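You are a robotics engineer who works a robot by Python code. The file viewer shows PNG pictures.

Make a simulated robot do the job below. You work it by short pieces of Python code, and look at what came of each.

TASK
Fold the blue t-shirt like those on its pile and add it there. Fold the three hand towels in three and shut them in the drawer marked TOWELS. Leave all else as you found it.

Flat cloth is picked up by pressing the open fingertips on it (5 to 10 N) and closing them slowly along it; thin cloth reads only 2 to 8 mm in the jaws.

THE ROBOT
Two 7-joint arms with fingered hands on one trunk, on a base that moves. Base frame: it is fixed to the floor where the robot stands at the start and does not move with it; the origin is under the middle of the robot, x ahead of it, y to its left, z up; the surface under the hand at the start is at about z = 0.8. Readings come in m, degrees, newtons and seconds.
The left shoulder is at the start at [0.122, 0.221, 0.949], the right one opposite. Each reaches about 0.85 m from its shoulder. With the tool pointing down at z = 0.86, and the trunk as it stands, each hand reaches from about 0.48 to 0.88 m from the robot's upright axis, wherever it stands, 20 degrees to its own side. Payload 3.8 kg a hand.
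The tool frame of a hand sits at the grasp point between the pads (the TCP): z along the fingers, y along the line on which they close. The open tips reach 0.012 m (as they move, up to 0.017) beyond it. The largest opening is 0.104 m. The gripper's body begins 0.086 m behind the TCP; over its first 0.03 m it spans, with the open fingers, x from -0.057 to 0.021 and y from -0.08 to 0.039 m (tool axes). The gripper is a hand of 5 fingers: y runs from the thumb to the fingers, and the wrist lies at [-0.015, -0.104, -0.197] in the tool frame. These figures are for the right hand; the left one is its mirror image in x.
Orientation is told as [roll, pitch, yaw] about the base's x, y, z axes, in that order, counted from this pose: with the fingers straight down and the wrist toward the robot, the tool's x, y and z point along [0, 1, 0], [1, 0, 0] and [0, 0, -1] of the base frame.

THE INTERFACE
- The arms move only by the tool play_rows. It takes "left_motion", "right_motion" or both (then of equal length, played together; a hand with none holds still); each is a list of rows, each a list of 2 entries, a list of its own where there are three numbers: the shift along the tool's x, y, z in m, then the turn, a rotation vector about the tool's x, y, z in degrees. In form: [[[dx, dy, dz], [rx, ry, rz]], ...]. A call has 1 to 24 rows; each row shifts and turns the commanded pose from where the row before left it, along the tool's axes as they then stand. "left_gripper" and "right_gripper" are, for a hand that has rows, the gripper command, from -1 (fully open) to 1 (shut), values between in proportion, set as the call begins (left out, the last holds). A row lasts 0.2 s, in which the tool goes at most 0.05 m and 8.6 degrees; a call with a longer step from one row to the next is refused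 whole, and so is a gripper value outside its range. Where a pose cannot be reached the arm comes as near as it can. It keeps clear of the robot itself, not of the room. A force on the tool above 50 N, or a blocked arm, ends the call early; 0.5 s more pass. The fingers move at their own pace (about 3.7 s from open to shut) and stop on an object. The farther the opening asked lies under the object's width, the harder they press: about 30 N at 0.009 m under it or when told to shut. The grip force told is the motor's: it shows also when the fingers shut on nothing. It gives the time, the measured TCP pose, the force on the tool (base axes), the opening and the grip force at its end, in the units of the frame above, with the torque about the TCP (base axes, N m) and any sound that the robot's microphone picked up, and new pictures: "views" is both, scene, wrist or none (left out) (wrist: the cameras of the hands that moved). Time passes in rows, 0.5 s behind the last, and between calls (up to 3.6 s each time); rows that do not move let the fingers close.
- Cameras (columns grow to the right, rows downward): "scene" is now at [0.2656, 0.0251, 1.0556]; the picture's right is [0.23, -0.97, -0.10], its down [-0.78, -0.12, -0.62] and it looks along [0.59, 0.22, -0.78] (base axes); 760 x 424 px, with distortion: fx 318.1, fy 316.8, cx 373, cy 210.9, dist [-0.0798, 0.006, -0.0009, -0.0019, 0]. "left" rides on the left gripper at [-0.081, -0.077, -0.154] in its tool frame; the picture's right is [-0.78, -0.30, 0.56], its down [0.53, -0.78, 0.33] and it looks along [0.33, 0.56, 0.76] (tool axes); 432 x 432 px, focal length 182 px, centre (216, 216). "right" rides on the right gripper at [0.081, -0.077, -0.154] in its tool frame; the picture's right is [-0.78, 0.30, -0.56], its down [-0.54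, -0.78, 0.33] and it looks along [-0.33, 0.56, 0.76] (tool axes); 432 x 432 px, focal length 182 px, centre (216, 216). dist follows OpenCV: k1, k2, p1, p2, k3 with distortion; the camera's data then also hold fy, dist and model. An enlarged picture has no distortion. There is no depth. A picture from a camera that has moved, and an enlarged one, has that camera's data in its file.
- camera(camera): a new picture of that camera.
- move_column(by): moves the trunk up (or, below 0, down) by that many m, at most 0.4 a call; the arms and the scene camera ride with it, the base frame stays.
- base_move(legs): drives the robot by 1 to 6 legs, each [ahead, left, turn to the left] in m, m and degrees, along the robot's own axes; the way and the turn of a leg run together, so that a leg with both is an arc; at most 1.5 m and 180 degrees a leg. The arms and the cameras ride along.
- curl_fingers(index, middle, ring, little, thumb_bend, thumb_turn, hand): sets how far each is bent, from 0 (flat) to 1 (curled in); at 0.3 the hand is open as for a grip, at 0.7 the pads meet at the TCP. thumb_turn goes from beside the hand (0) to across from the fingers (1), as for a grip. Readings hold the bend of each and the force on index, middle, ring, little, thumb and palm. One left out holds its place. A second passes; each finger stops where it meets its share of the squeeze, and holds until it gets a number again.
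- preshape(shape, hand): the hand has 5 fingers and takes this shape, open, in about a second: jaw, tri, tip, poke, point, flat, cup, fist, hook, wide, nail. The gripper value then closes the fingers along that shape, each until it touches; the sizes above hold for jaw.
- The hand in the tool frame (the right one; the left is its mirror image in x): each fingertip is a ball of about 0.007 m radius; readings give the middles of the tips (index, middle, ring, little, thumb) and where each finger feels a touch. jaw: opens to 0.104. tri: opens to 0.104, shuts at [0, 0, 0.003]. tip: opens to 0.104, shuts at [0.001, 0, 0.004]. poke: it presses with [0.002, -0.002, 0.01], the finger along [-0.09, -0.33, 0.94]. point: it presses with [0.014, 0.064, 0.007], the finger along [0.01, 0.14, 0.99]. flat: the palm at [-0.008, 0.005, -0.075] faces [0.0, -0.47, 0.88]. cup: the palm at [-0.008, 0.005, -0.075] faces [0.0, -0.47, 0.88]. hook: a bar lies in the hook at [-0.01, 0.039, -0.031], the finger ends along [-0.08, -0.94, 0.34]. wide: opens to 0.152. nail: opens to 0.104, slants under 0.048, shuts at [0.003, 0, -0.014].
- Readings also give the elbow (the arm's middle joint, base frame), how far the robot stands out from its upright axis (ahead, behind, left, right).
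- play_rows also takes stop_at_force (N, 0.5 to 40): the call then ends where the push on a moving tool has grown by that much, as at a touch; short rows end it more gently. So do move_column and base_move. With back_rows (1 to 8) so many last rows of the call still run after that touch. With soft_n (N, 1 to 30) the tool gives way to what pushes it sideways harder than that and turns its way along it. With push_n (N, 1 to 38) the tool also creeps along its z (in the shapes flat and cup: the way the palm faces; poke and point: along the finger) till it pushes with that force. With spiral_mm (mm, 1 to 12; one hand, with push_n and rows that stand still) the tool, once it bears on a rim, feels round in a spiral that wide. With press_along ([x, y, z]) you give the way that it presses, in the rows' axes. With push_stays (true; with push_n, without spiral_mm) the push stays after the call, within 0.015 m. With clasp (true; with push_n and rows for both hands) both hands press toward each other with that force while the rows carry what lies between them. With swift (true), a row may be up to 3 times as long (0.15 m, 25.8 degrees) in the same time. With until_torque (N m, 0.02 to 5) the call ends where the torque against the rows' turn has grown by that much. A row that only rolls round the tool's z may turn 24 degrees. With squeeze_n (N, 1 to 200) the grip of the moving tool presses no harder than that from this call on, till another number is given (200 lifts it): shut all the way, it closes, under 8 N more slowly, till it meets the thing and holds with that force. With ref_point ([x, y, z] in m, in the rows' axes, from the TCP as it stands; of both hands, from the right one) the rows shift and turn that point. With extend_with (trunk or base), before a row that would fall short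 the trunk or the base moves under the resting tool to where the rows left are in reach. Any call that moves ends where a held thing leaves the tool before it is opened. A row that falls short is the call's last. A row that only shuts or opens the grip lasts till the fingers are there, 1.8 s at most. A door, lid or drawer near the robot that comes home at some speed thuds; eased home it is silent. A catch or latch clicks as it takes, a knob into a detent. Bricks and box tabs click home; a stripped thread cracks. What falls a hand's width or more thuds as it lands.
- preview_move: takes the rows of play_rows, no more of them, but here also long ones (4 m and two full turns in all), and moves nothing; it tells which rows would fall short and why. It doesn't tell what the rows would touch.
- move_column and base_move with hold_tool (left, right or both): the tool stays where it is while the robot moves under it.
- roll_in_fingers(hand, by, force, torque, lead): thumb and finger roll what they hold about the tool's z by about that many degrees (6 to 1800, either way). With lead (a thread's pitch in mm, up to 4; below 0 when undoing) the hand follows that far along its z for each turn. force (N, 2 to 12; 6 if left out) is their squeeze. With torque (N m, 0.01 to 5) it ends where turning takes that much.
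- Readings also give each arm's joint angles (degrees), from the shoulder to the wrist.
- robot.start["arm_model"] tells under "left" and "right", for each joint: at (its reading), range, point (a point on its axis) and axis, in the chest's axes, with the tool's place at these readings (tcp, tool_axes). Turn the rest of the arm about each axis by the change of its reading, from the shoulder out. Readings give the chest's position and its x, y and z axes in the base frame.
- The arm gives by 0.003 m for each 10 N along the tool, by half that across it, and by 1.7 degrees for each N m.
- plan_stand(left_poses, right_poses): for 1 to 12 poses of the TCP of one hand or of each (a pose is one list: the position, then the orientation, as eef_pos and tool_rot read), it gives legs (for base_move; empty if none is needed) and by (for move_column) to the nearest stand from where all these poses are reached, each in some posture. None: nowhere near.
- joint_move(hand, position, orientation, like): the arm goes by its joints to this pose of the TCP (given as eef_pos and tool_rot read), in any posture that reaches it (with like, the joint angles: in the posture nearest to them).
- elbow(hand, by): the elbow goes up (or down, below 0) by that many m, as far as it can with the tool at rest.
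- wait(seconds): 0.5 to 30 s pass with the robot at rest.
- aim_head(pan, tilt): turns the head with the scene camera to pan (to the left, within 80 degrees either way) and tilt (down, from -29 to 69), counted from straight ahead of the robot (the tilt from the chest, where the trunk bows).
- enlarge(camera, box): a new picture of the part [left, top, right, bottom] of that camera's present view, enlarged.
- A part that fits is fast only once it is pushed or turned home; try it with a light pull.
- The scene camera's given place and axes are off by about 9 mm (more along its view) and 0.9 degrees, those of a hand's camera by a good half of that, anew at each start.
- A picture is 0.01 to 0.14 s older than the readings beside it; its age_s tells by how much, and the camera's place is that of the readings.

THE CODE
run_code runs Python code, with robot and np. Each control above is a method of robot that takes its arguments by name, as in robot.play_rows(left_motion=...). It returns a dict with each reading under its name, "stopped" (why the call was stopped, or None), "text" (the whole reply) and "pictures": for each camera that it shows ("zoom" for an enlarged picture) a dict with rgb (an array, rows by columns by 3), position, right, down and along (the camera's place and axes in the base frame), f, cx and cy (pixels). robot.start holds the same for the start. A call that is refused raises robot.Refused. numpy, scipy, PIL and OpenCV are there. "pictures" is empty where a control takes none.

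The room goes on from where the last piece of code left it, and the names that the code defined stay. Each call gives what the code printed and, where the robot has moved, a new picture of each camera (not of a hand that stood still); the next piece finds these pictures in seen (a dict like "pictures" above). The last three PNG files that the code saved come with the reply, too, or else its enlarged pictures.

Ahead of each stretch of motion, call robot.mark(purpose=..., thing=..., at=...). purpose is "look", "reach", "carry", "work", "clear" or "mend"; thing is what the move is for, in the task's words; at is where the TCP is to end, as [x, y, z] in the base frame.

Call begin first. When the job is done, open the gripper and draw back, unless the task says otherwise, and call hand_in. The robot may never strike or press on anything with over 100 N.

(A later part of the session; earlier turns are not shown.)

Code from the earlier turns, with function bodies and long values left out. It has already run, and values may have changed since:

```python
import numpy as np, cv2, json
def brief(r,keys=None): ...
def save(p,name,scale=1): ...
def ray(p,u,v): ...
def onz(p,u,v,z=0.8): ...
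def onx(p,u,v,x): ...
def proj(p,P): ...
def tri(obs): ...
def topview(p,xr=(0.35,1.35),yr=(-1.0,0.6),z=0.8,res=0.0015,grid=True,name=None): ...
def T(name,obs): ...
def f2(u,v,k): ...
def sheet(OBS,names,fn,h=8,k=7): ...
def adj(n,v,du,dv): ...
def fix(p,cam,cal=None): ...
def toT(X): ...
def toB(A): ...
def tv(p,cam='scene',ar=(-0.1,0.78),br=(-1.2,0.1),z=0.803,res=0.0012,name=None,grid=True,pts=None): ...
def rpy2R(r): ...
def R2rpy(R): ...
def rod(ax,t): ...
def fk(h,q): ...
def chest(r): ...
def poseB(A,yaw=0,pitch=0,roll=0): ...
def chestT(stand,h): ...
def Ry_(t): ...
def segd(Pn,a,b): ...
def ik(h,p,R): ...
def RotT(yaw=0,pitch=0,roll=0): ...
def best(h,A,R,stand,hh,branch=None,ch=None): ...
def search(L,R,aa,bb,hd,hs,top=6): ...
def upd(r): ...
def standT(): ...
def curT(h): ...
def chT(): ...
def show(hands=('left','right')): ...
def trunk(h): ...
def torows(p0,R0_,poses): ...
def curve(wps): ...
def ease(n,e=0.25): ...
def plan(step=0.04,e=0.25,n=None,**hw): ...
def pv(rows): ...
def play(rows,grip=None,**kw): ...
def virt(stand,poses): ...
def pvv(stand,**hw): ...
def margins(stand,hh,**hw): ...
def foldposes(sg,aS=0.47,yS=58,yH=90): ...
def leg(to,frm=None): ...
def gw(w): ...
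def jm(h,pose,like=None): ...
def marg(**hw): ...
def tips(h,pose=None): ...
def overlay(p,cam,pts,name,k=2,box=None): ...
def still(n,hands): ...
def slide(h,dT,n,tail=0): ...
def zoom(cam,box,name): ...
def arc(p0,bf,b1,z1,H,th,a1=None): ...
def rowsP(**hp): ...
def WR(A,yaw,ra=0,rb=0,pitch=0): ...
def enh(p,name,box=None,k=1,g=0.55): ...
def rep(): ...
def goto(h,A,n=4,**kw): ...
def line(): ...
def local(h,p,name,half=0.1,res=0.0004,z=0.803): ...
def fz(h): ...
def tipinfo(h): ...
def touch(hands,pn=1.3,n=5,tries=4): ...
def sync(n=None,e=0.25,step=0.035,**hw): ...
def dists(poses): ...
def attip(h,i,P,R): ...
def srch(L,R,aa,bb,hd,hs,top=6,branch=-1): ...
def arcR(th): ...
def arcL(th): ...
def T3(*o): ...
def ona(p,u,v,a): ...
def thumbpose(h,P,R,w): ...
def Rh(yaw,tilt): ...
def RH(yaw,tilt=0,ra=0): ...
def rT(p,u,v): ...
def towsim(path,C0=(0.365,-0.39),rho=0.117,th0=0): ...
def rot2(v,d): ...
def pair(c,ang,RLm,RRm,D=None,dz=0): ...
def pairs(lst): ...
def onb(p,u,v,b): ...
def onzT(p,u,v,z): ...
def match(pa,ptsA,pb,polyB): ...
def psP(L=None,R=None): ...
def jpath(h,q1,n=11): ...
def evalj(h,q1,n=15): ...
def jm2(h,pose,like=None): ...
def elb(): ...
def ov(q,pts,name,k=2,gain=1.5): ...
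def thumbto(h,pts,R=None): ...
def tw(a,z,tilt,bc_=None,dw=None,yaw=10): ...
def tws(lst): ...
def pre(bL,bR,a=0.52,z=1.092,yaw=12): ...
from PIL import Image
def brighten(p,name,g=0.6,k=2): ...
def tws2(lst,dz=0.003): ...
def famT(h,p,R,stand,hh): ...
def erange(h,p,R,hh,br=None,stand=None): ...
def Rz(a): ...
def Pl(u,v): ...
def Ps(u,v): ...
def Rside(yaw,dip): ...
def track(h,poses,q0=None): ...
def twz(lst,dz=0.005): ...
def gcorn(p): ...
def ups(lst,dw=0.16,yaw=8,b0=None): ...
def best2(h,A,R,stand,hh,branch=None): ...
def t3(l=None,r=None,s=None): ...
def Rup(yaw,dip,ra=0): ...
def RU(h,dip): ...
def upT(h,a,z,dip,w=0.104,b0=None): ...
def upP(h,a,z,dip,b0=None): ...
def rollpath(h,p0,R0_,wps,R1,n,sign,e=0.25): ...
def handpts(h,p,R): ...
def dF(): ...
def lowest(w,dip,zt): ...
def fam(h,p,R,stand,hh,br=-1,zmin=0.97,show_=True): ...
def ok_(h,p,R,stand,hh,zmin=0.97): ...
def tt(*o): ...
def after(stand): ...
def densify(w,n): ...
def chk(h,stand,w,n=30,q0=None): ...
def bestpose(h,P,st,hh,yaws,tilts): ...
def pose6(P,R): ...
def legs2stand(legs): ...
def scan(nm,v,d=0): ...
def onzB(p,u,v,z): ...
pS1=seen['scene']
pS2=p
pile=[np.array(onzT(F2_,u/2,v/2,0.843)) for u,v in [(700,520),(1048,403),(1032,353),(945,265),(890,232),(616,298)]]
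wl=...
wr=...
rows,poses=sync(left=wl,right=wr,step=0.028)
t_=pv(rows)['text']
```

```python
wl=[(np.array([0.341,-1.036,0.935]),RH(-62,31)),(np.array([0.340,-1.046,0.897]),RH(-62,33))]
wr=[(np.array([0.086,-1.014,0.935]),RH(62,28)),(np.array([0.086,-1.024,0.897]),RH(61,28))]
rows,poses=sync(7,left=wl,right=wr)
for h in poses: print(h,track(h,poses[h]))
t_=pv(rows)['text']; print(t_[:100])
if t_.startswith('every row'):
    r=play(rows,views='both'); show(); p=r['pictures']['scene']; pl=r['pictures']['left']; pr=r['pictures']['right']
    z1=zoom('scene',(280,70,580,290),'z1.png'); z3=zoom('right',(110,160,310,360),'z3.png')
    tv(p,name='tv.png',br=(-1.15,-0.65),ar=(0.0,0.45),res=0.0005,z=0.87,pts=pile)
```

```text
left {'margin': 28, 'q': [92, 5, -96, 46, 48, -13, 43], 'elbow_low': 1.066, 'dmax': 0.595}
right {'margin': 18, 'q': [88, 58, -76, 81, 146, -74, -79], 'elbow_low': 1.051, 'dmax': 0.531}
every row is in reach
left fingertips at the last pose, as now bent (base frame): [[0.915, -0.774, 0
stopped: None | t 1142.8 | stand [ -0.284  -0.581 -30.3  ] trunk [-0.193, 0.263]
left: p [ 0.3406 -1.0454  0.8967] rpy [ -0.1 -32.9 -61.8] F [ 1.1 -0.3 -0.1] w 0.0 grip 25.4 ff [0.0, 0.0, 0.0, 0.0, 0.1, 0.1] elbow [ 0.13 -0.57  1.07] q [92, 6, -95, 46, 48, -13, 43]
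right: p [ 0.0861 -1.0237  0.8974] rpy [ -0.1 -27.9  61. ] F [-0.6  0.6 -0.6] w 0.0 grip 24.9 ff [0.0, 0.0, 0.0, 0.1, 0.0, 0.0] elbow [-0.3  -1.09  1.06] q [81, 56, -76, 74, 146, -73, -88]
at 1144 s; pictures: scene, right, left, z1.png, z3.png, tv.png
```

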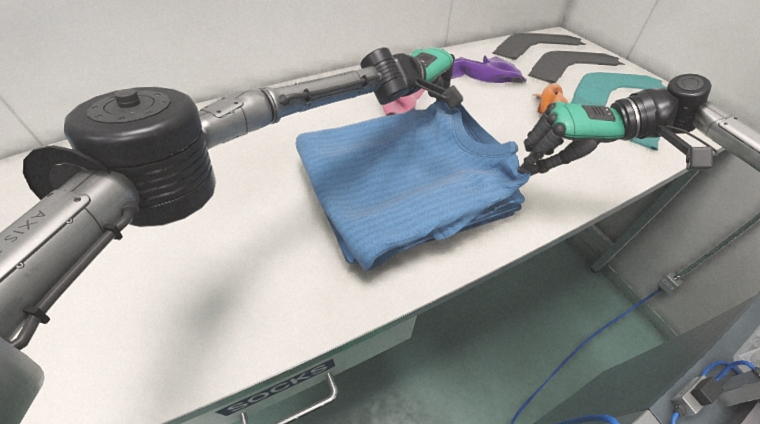

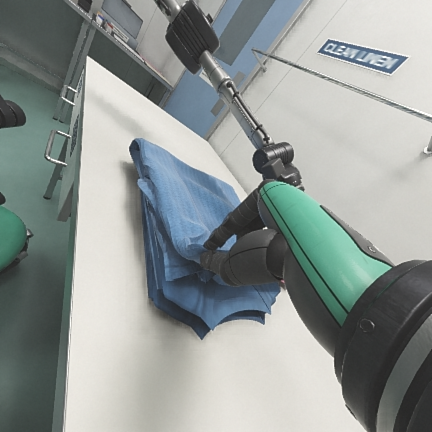

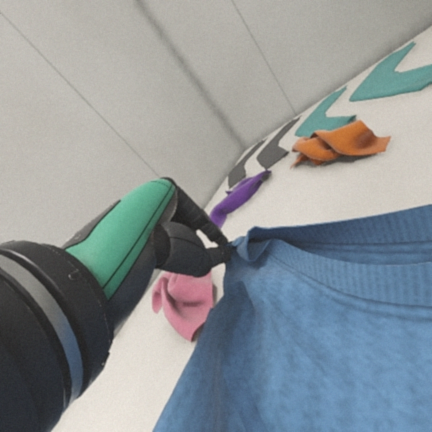

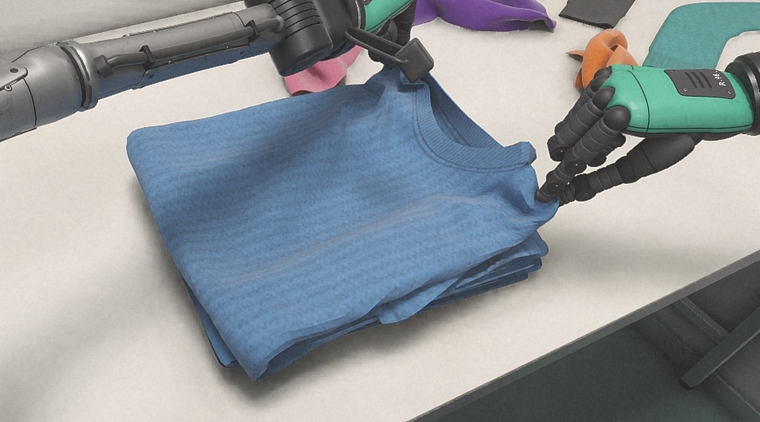

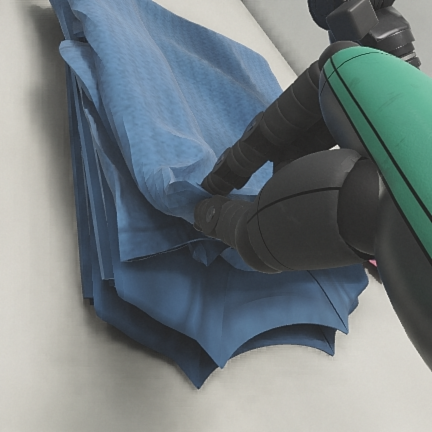

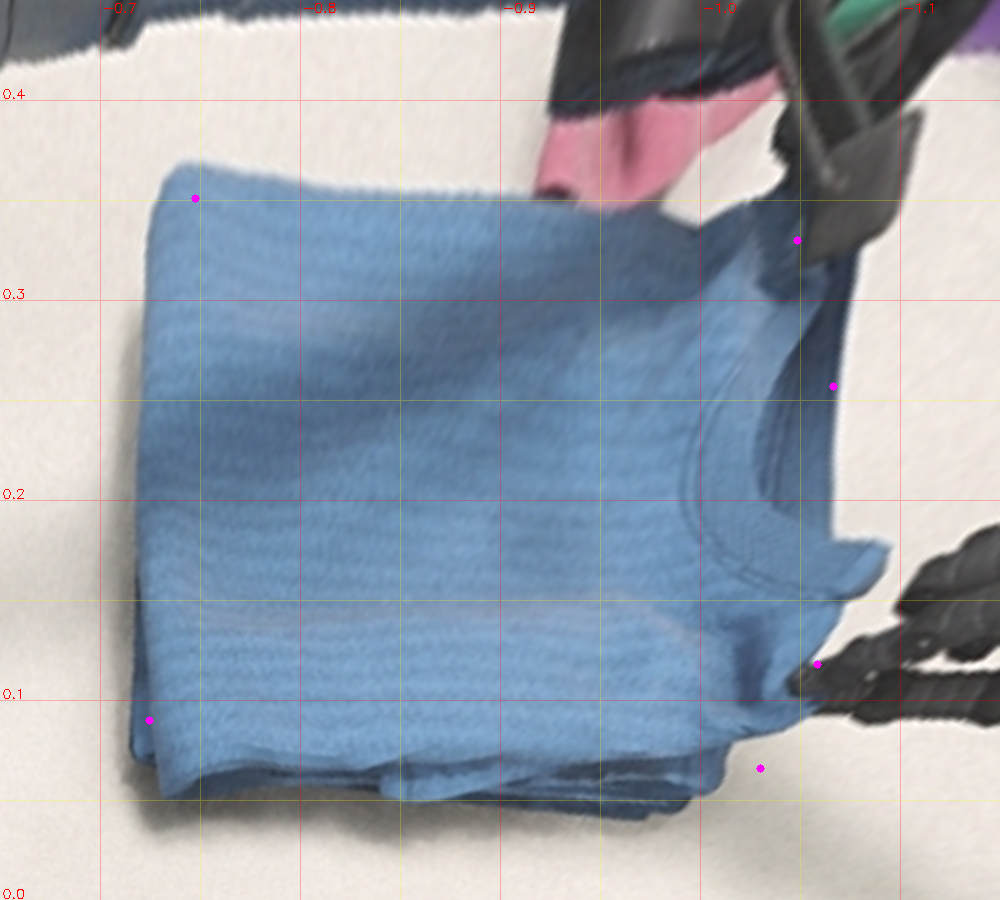

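```python
wl=[(np.array([0.341,-1.049,0.884]),RH(-62,30))]
wr=[(np.array([0.084,-1.028,0.882]),RH(61,28))]
rows,poses=sync(3,left=wl,right=wr)
t_=pv(rows)['text']; print(t_[:100])
if t_.startswith('every row'):
    r=play(rows); show()
    robot.mark(purpose='clear',thing='blue t-shirt',at=[float(v) for v in toB([0.341,-1.05,0.93])])
    rows={'left':slide('left',[0,-0.002,0.003],2)+slide('left',[0.001,-0.004,0.014],6),'right':slide('right',[0,0,0.003],2)+slide('right',[0,-0.004,0.014],6)}
    r=play(rows,grip={'left':gw(0.035),'right':gw(0.035)},views='both'); show()
    z1=zoom('scene',(400,80,560,230),'z1.png'); z2=zoom('left',(170,170,370,370),'z2.png'); z3=zoom('right',(130,170,290,330),'z3.png')
```

```text
every row is in reach
left fingertips at the last pose, as now bent (base frame): [[0.916, -0.779, 0
stopped: None | t 1148.8 | stand [ -0.284  -0.581 -30.3  ] trunk [-0.193, 0.263]
left: p [ 0.3409 -1.0489  0.8846] rpy [ -0.1 -29.9 -61.8] F [ 1.  -0.5  0.1] w 0.0 grip 25.0 ff [0.0, 0.0, 0.0, 0.0, 0.1, 0.1] elbow [ 0.12 -0.59  1.07] q [94, 2, -102, 40, 66, -12, 32]
right: p [ 0.0842 -1.0286  0.882 ] rpy [ -0.1 -28.4  61.1] F [-0.4  0.5 -0.4] w 0.0 grip 25.7 ff [0.1, 0.0, 0.0, 0.1, 0.0, 0.1] elbow [-0.3  -1.09  1.05] q [79, 55, -76, 72, 146, -74, -90]
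stopped: None | t 1150.8 | stand [ -0.284  -0.581 -30.3  ] trunk [-0.193, 0.263]
left: p [ 0.3411 -1.0549  0.9009] rpy [ -0.1 -30.  -61.8] F [ 1.1 -0.8  0. ] w 0.0352 grip 0.0 ff [0.0, 0.1, 0.1, 0.1, 0.0, 0.0] elbow [ 0.12 -0.59  1.08] q [95, 0, -102, 38, 71, -13, 27]
right: p [ 0.0843 -1.0316  0.8989] rpy [ -0.1 -28.4  61. ] F [-0.6  0.7 -0.6] w 0.0352 grip 0.1 ff [0.1, 0.0, 0.0, 0.0, 0.0, 0.1] elbow [-0.3  -1.09  1.06] q [80, 56, -75, 73, 146, -75, -88]
at 1151 s; pictures: scene, right, left, z1.png, z2.png, z3.png
```

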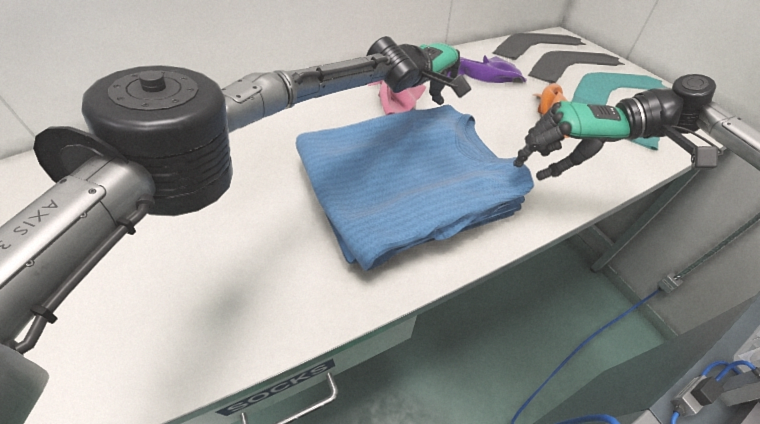

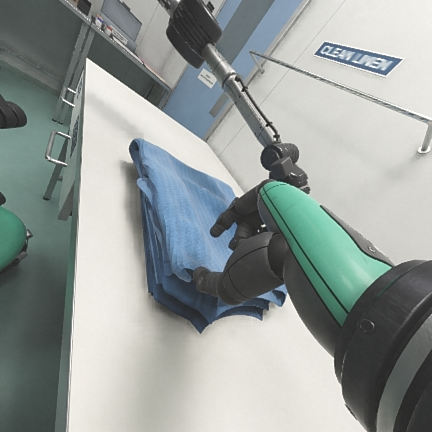

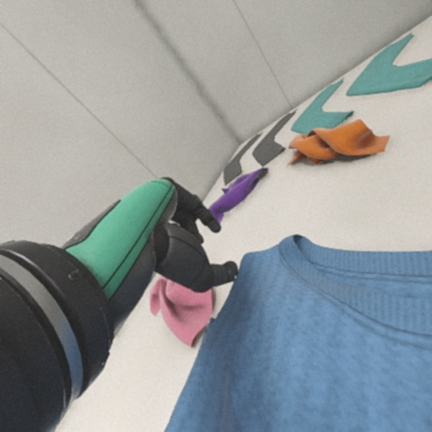

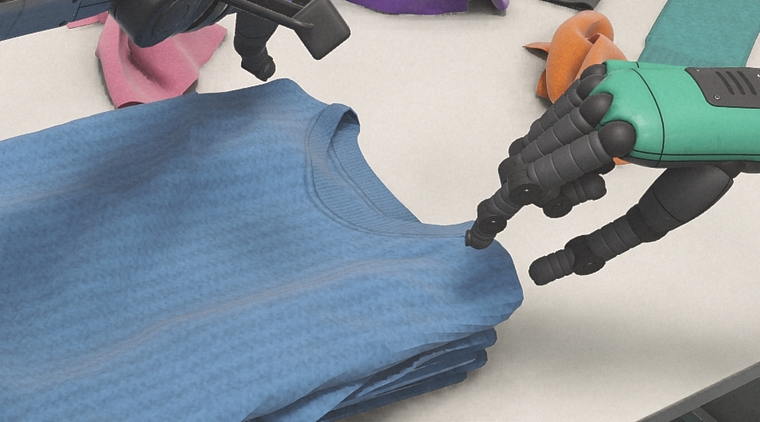

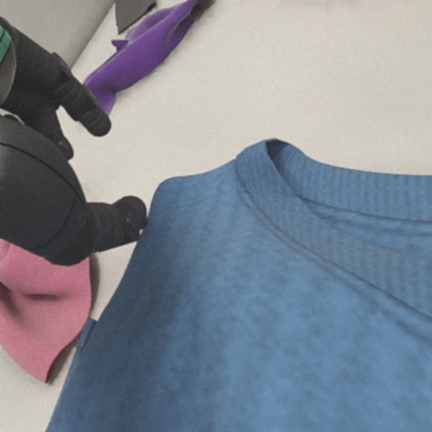

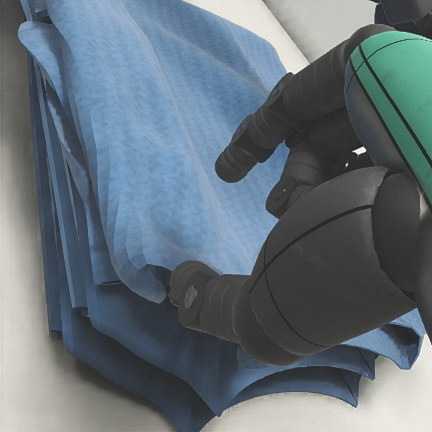

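```python
wl=[(np.array([0.341,-1.035,0.945]),RH(-62,28)),(np.array([0.33,-0.85,1.0]),RH(-62,15)),(np.array([0.30,-0.62,1.0]),RH(-62,8))]
wr=[(np.array([0.08,-1.033,0.935]),RH(59,26)),(np.array([0.045,-1.0,0.975]),RH(45,15)),(np.array([0.02,-0.96,0.985]),RH(35,8))]
rows,poses=sync(left=wl,right=wr,step=0.035)
for h in poses: print(h,track(h,poses[h]))
t_=pv(rows)['text']; print(t_[:100])
if t_.startswith('every row'):
    robot.mark(purpose='clear',thing='blue t-shirt',at=[float(v) for v in toB(wl[-1][0])])
    r=play(rows,grip={'left':-1,'right':-1},views='both'); show(); p=r['pictures']['scene']; pl=r['pictures']['left']; pr=r['pictures']['right']
    z1=zoom('scene',(280,85,560,290),'z1.png'); save(pl,'l.png',2); save(pr,'r.png',2)
```

```text
left {'margin': 25, 'q': [98, 2, -102, 41, 72, -15, 28], 'elbow_low': 1.091, 'dmax': 0.601}
right {'margin': 20, 'q': [81, 57, -74, 74, 144, -75, -86], 'elbow_low': 1.059, 'dmax': 0.531}
every row is in reach
left fingertips at the last pose, as now bent (base frame): [[0.814, -0.375, 0
stopped: None | t 1154.3 | stand [ -0.284  -0.581 -30.3  ] trunk [-0.193, 0.263]
left: p [ 0.3014 -0.6191  0.9999] rpy [ -0.   -8.3 -62.4] F [ 0.3 -0.8  0.4] w 0.0977 grip 0.1 ff [0.0, 0.1, 0.1, 0.0, 0.1, 0.0] elbow [ 0.08 -0.22  1.14] q [122, 81, -102, 114, 96, -52, 2]
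right: p [ 0.0201 -0.9599  0.9848] rpy [ 0.  -7.9 35.5] F [ 0.1  0.7 -0.6] w 0.0981 grip 0.0 ff [0.0, 0.0, 0.1, 0.0, 0.1, 0.1] elbow [-0.4  -1.09  1.11] q [96, 76, -76, 120, 112, -58, -26]
at 1155 s; pictures: scene, right, left, z1.png, l.png, r.png
```

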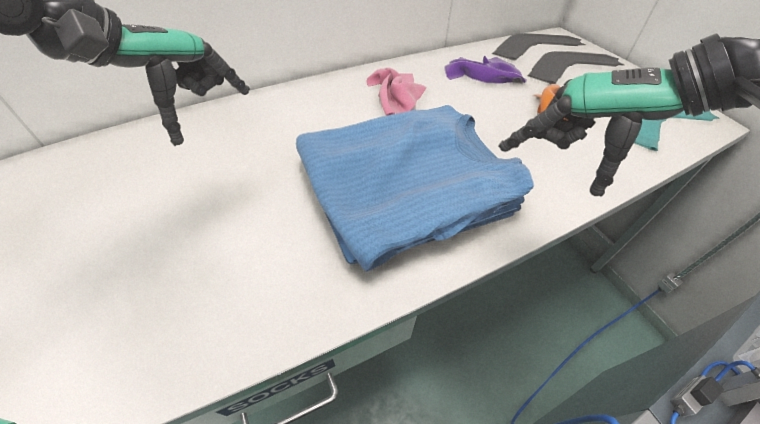

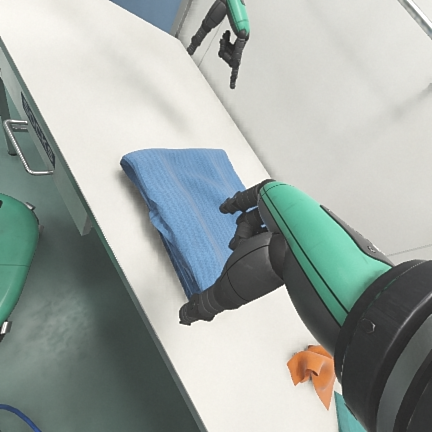

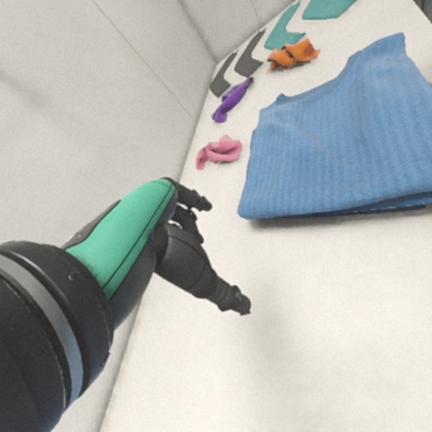

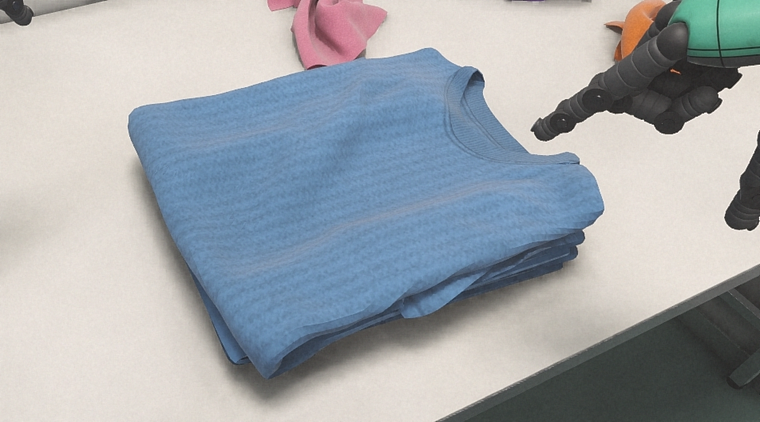

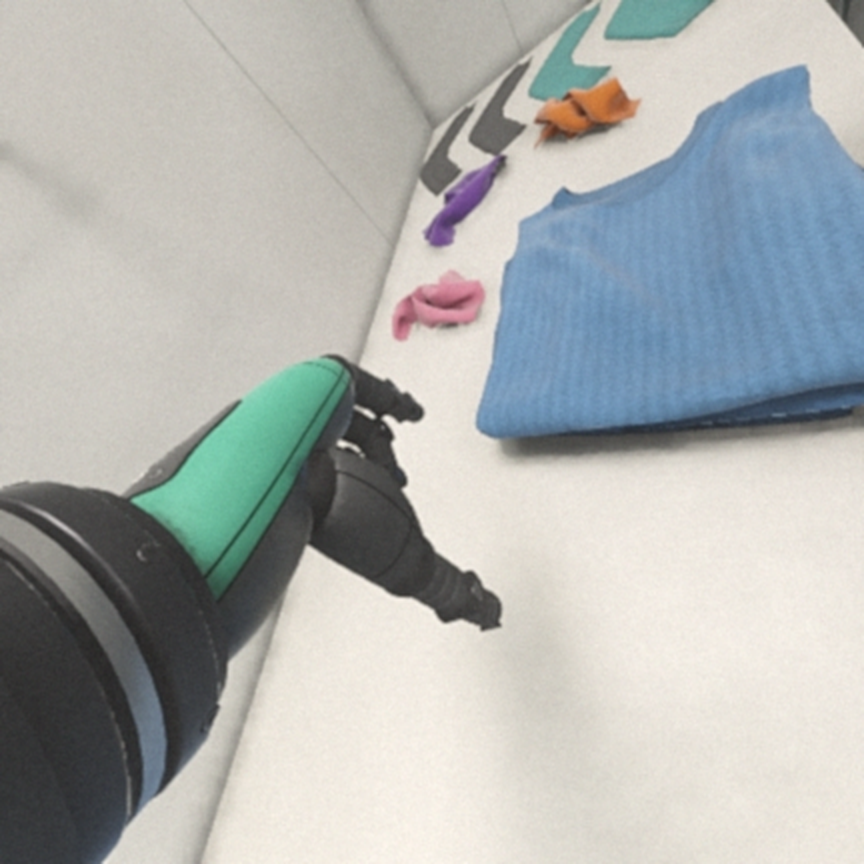

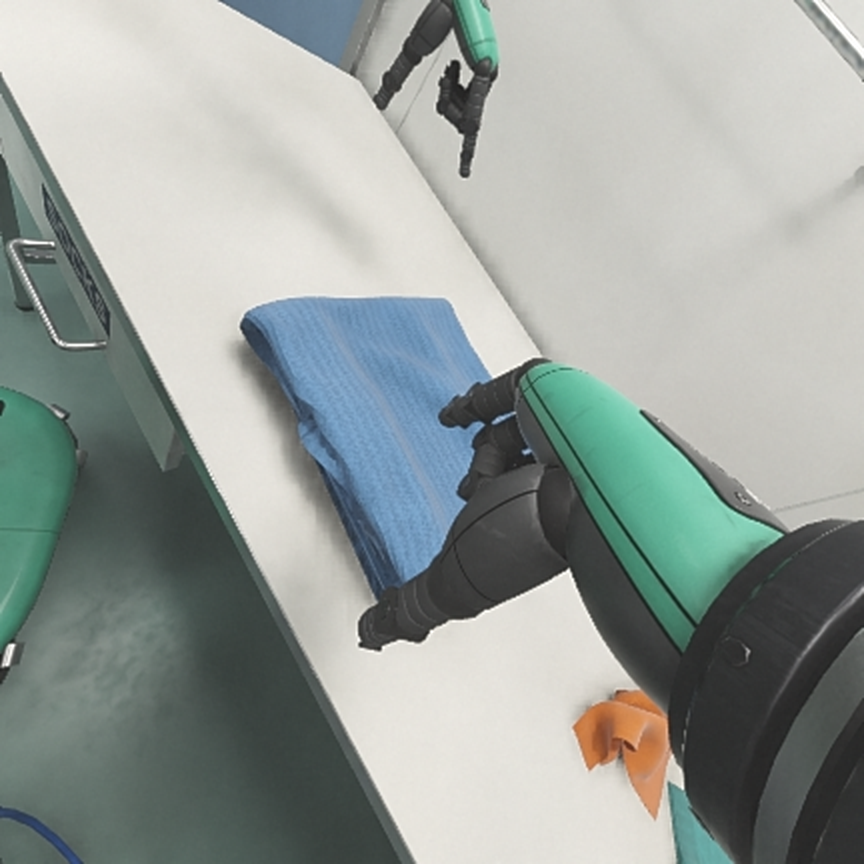

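```python
Z1=fix(z1,'scene'); L_=fix(pl,'left'); R_=fix(pr,'right')
print('near-left',T3((Z1,268,377),(R_,120.5,162)))
print('far-left',T3((Z1,131,113),(L_,239,213),(R_,224,150)))
print('far shoulder',T3((Z1,433,49),(L_,260,111)))
print('far neck',T3((Z1,474,67),(L_,282,94)))
print('near neck',T3((Z1,577,155),(L_,360,51)))
print('near shoulder',T3((Z1,604,207),(L_,403,33)))
print('cuff',T3((Z1,405,318),(R_,149.5,214)))
tv(p,name='tv.png',br=(-1.15,-0.65),ar=(0.0,0.45),res=0.0005,z=0.868,pts=pile)
im=np.concatenate([pS2['rgb'][0:212,300:760],p['rgb'][0:212,300:760]],0); Image.fromarray(im).resize((1380,1272),Image.LANCZOS).save('cmp.png')
```

```text
near-left (array([ 0.0651, -0.7404,  0.8348]), [0.0034, 0.0034])
far-left (array([ 0.3789, -0.7377,  0.8556]), [0.0009, 0.0035, 0.0044])
far shoulder (array([ 0.3655, -1.0866,  0.8409]), [0.0004, 0.0004])
far neck (array([ 0.2968, -1.0873,  0.8554]), [0.0016, 0.0016])
near neck (array([ 0.1341, -1.0747,  0.8633]), [0.0034, 0.0034])
near shoulder (array([ 0.0752, -1.0498,  0.8649]), [0.0014, 0.0014])
cuff (array([ 0.0645, -0.8559,  0.8368]), [0.0035, 0.0035])
at 1155 s; pictures: tv.png, cmp.png
```

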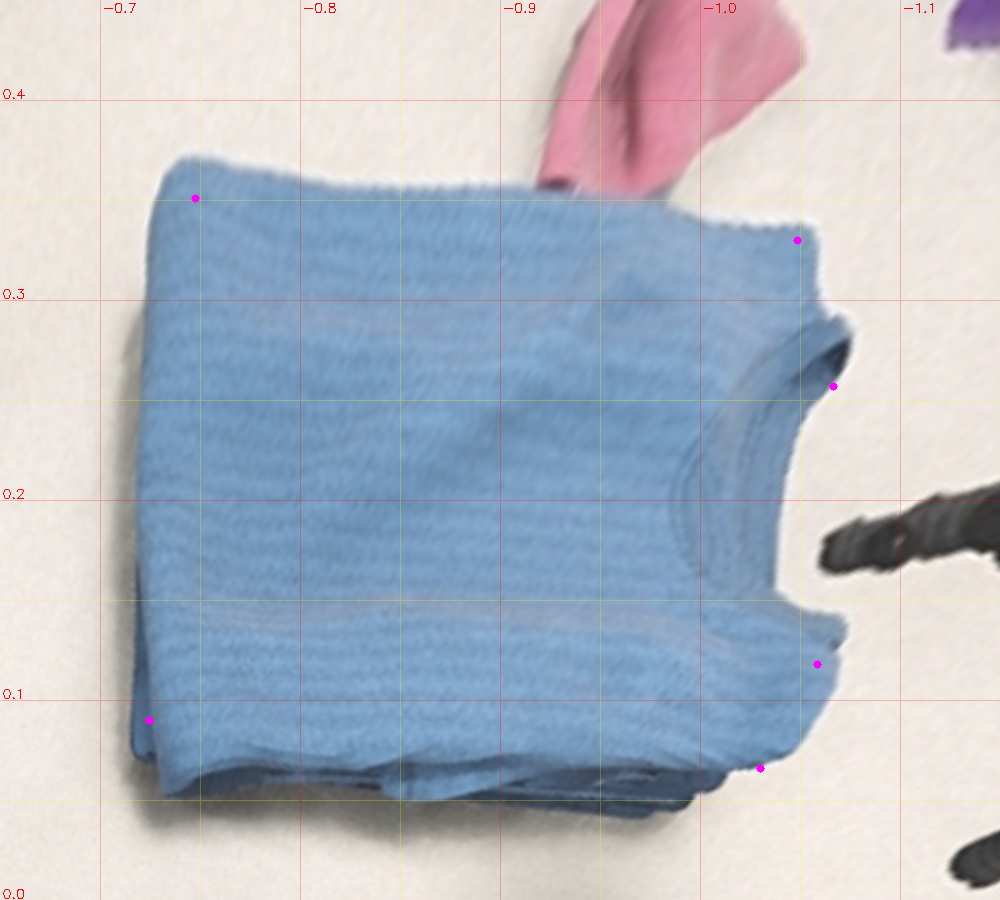

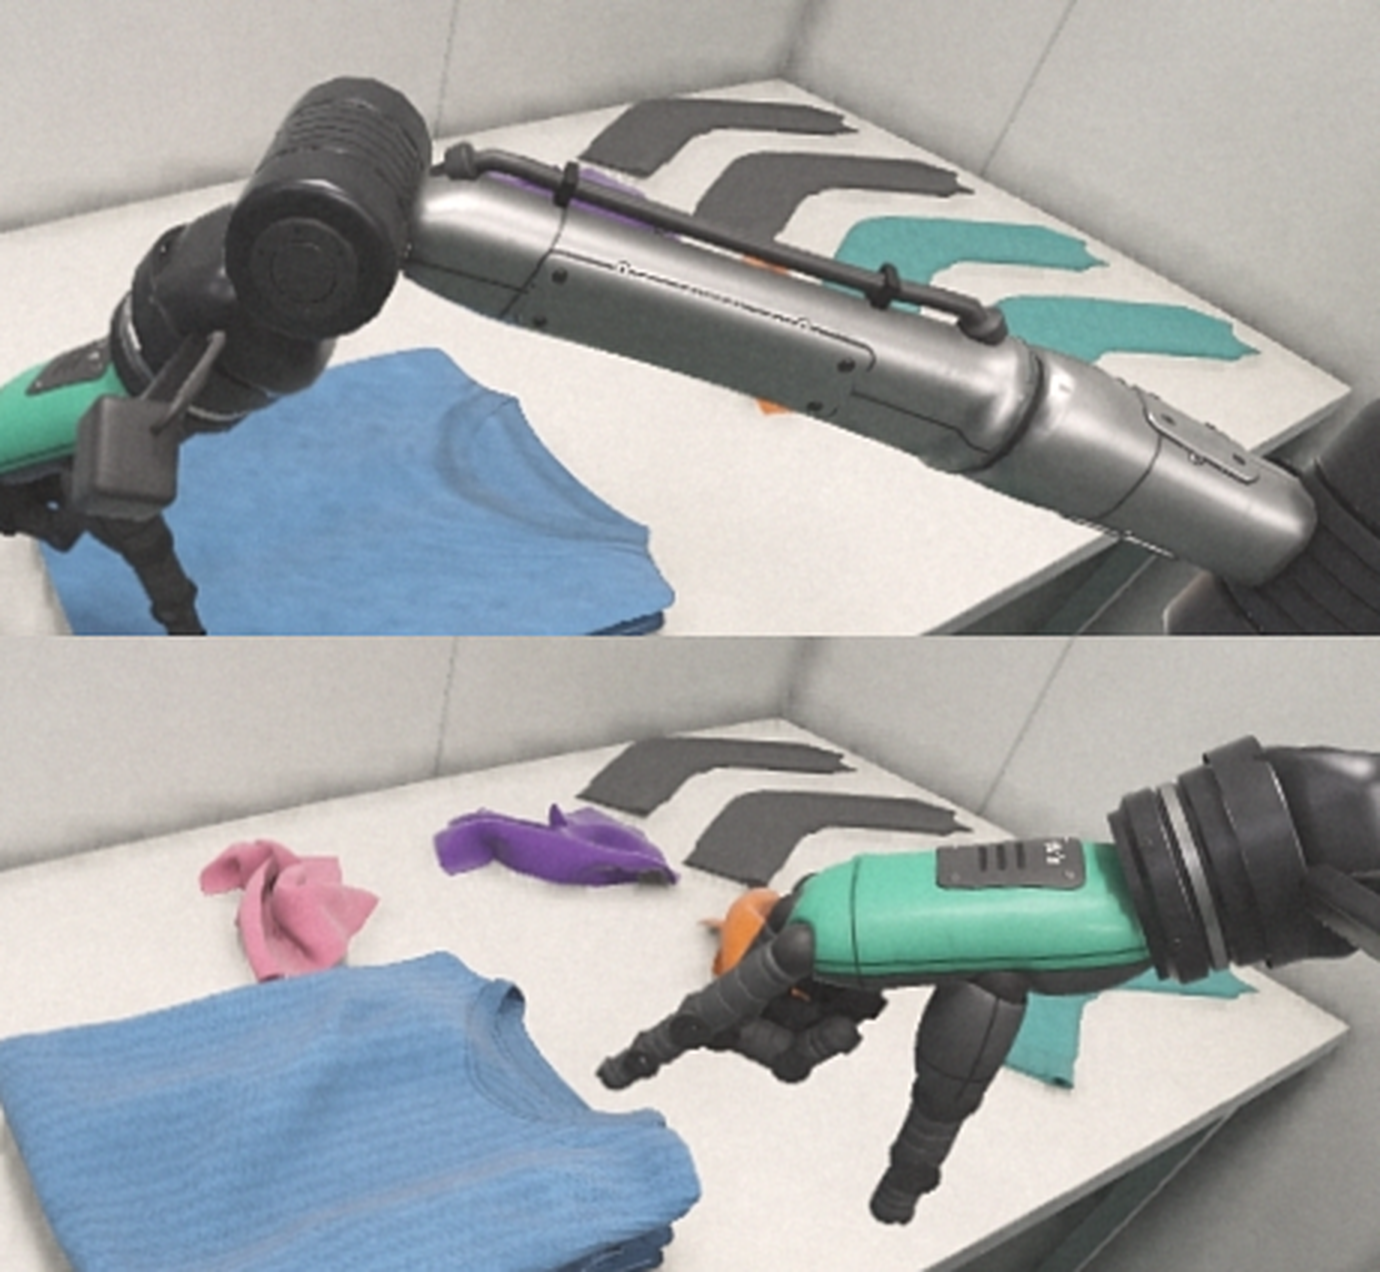

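```python
z3=zoom('right',(0,70,130,250),'z3.png'); z1=zoom('scene',(180,290,440,424),'z1.png'); save(pS1,'s.png',2); show()
```

```text
stopped: None | t 1154.3 | stand [ -0.284  -0.581 -30.3  ] trunk [-0.193, 0.263]
left: p [ 0.3014 -0.6191  0.9999] rpy [ -0.   -8.3 -62.4] F [ 0.3 -0.8  0.4] w 0.0977 grip 0.1 ff [0.0, 0.1, 0.1, 0.0, 0.1, 0.0] elbow [ 0.08 -0.22  1.14] q [122, 81, -102, 114, 96, -52, 2]
right: p [ 0.0201 -0.9599  0.9848] rpy [ 0.  -7.9 35.5] F [ 0.1  0.7 -0.6] w 0.0981 grip 0.0 ff [0.0, 0.0, 0.1, 0.0, 0.1, 0.1] elbow [-0.4  -1.09  1.11] q [96, 76, -76, 120, 112, -58, -26]
at 1157 s; pictures: z3.png, z1.png, s.png
```

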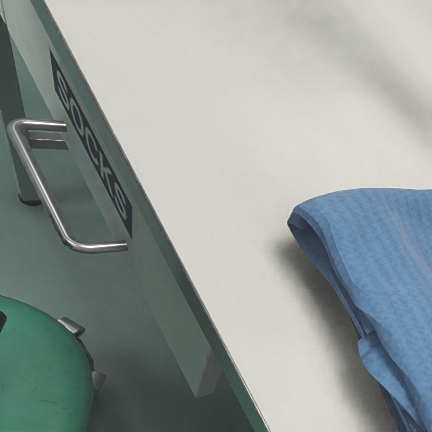

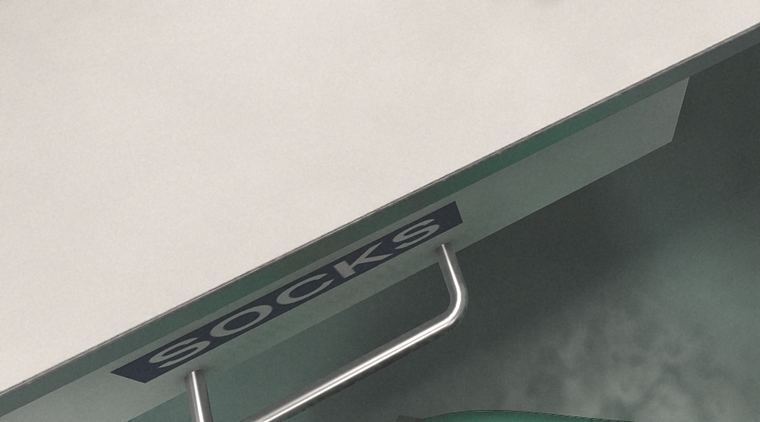

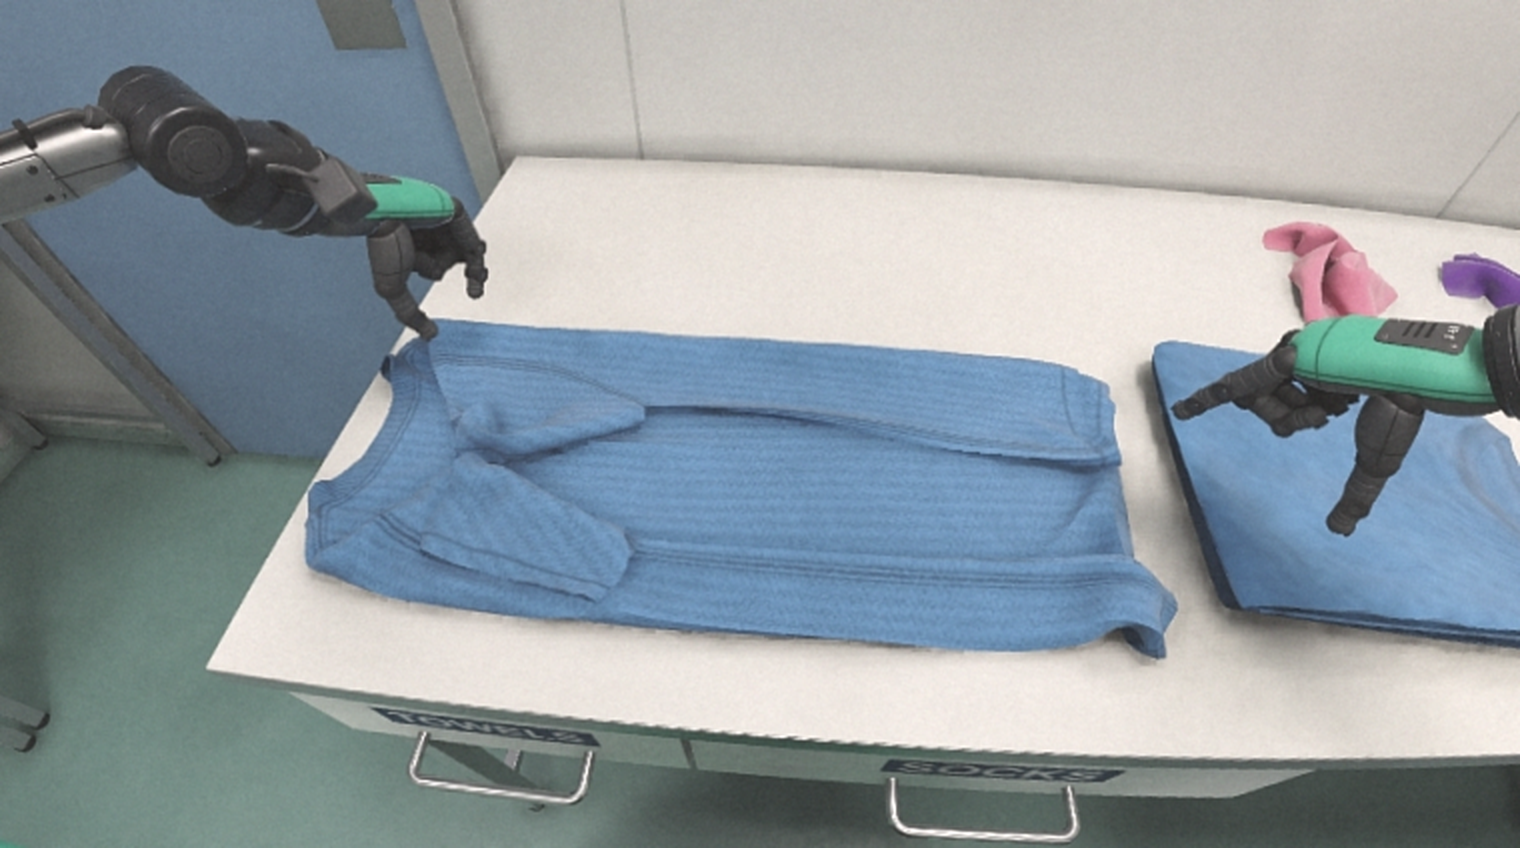

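Request:
hand_in()

```text
Handed in.
```

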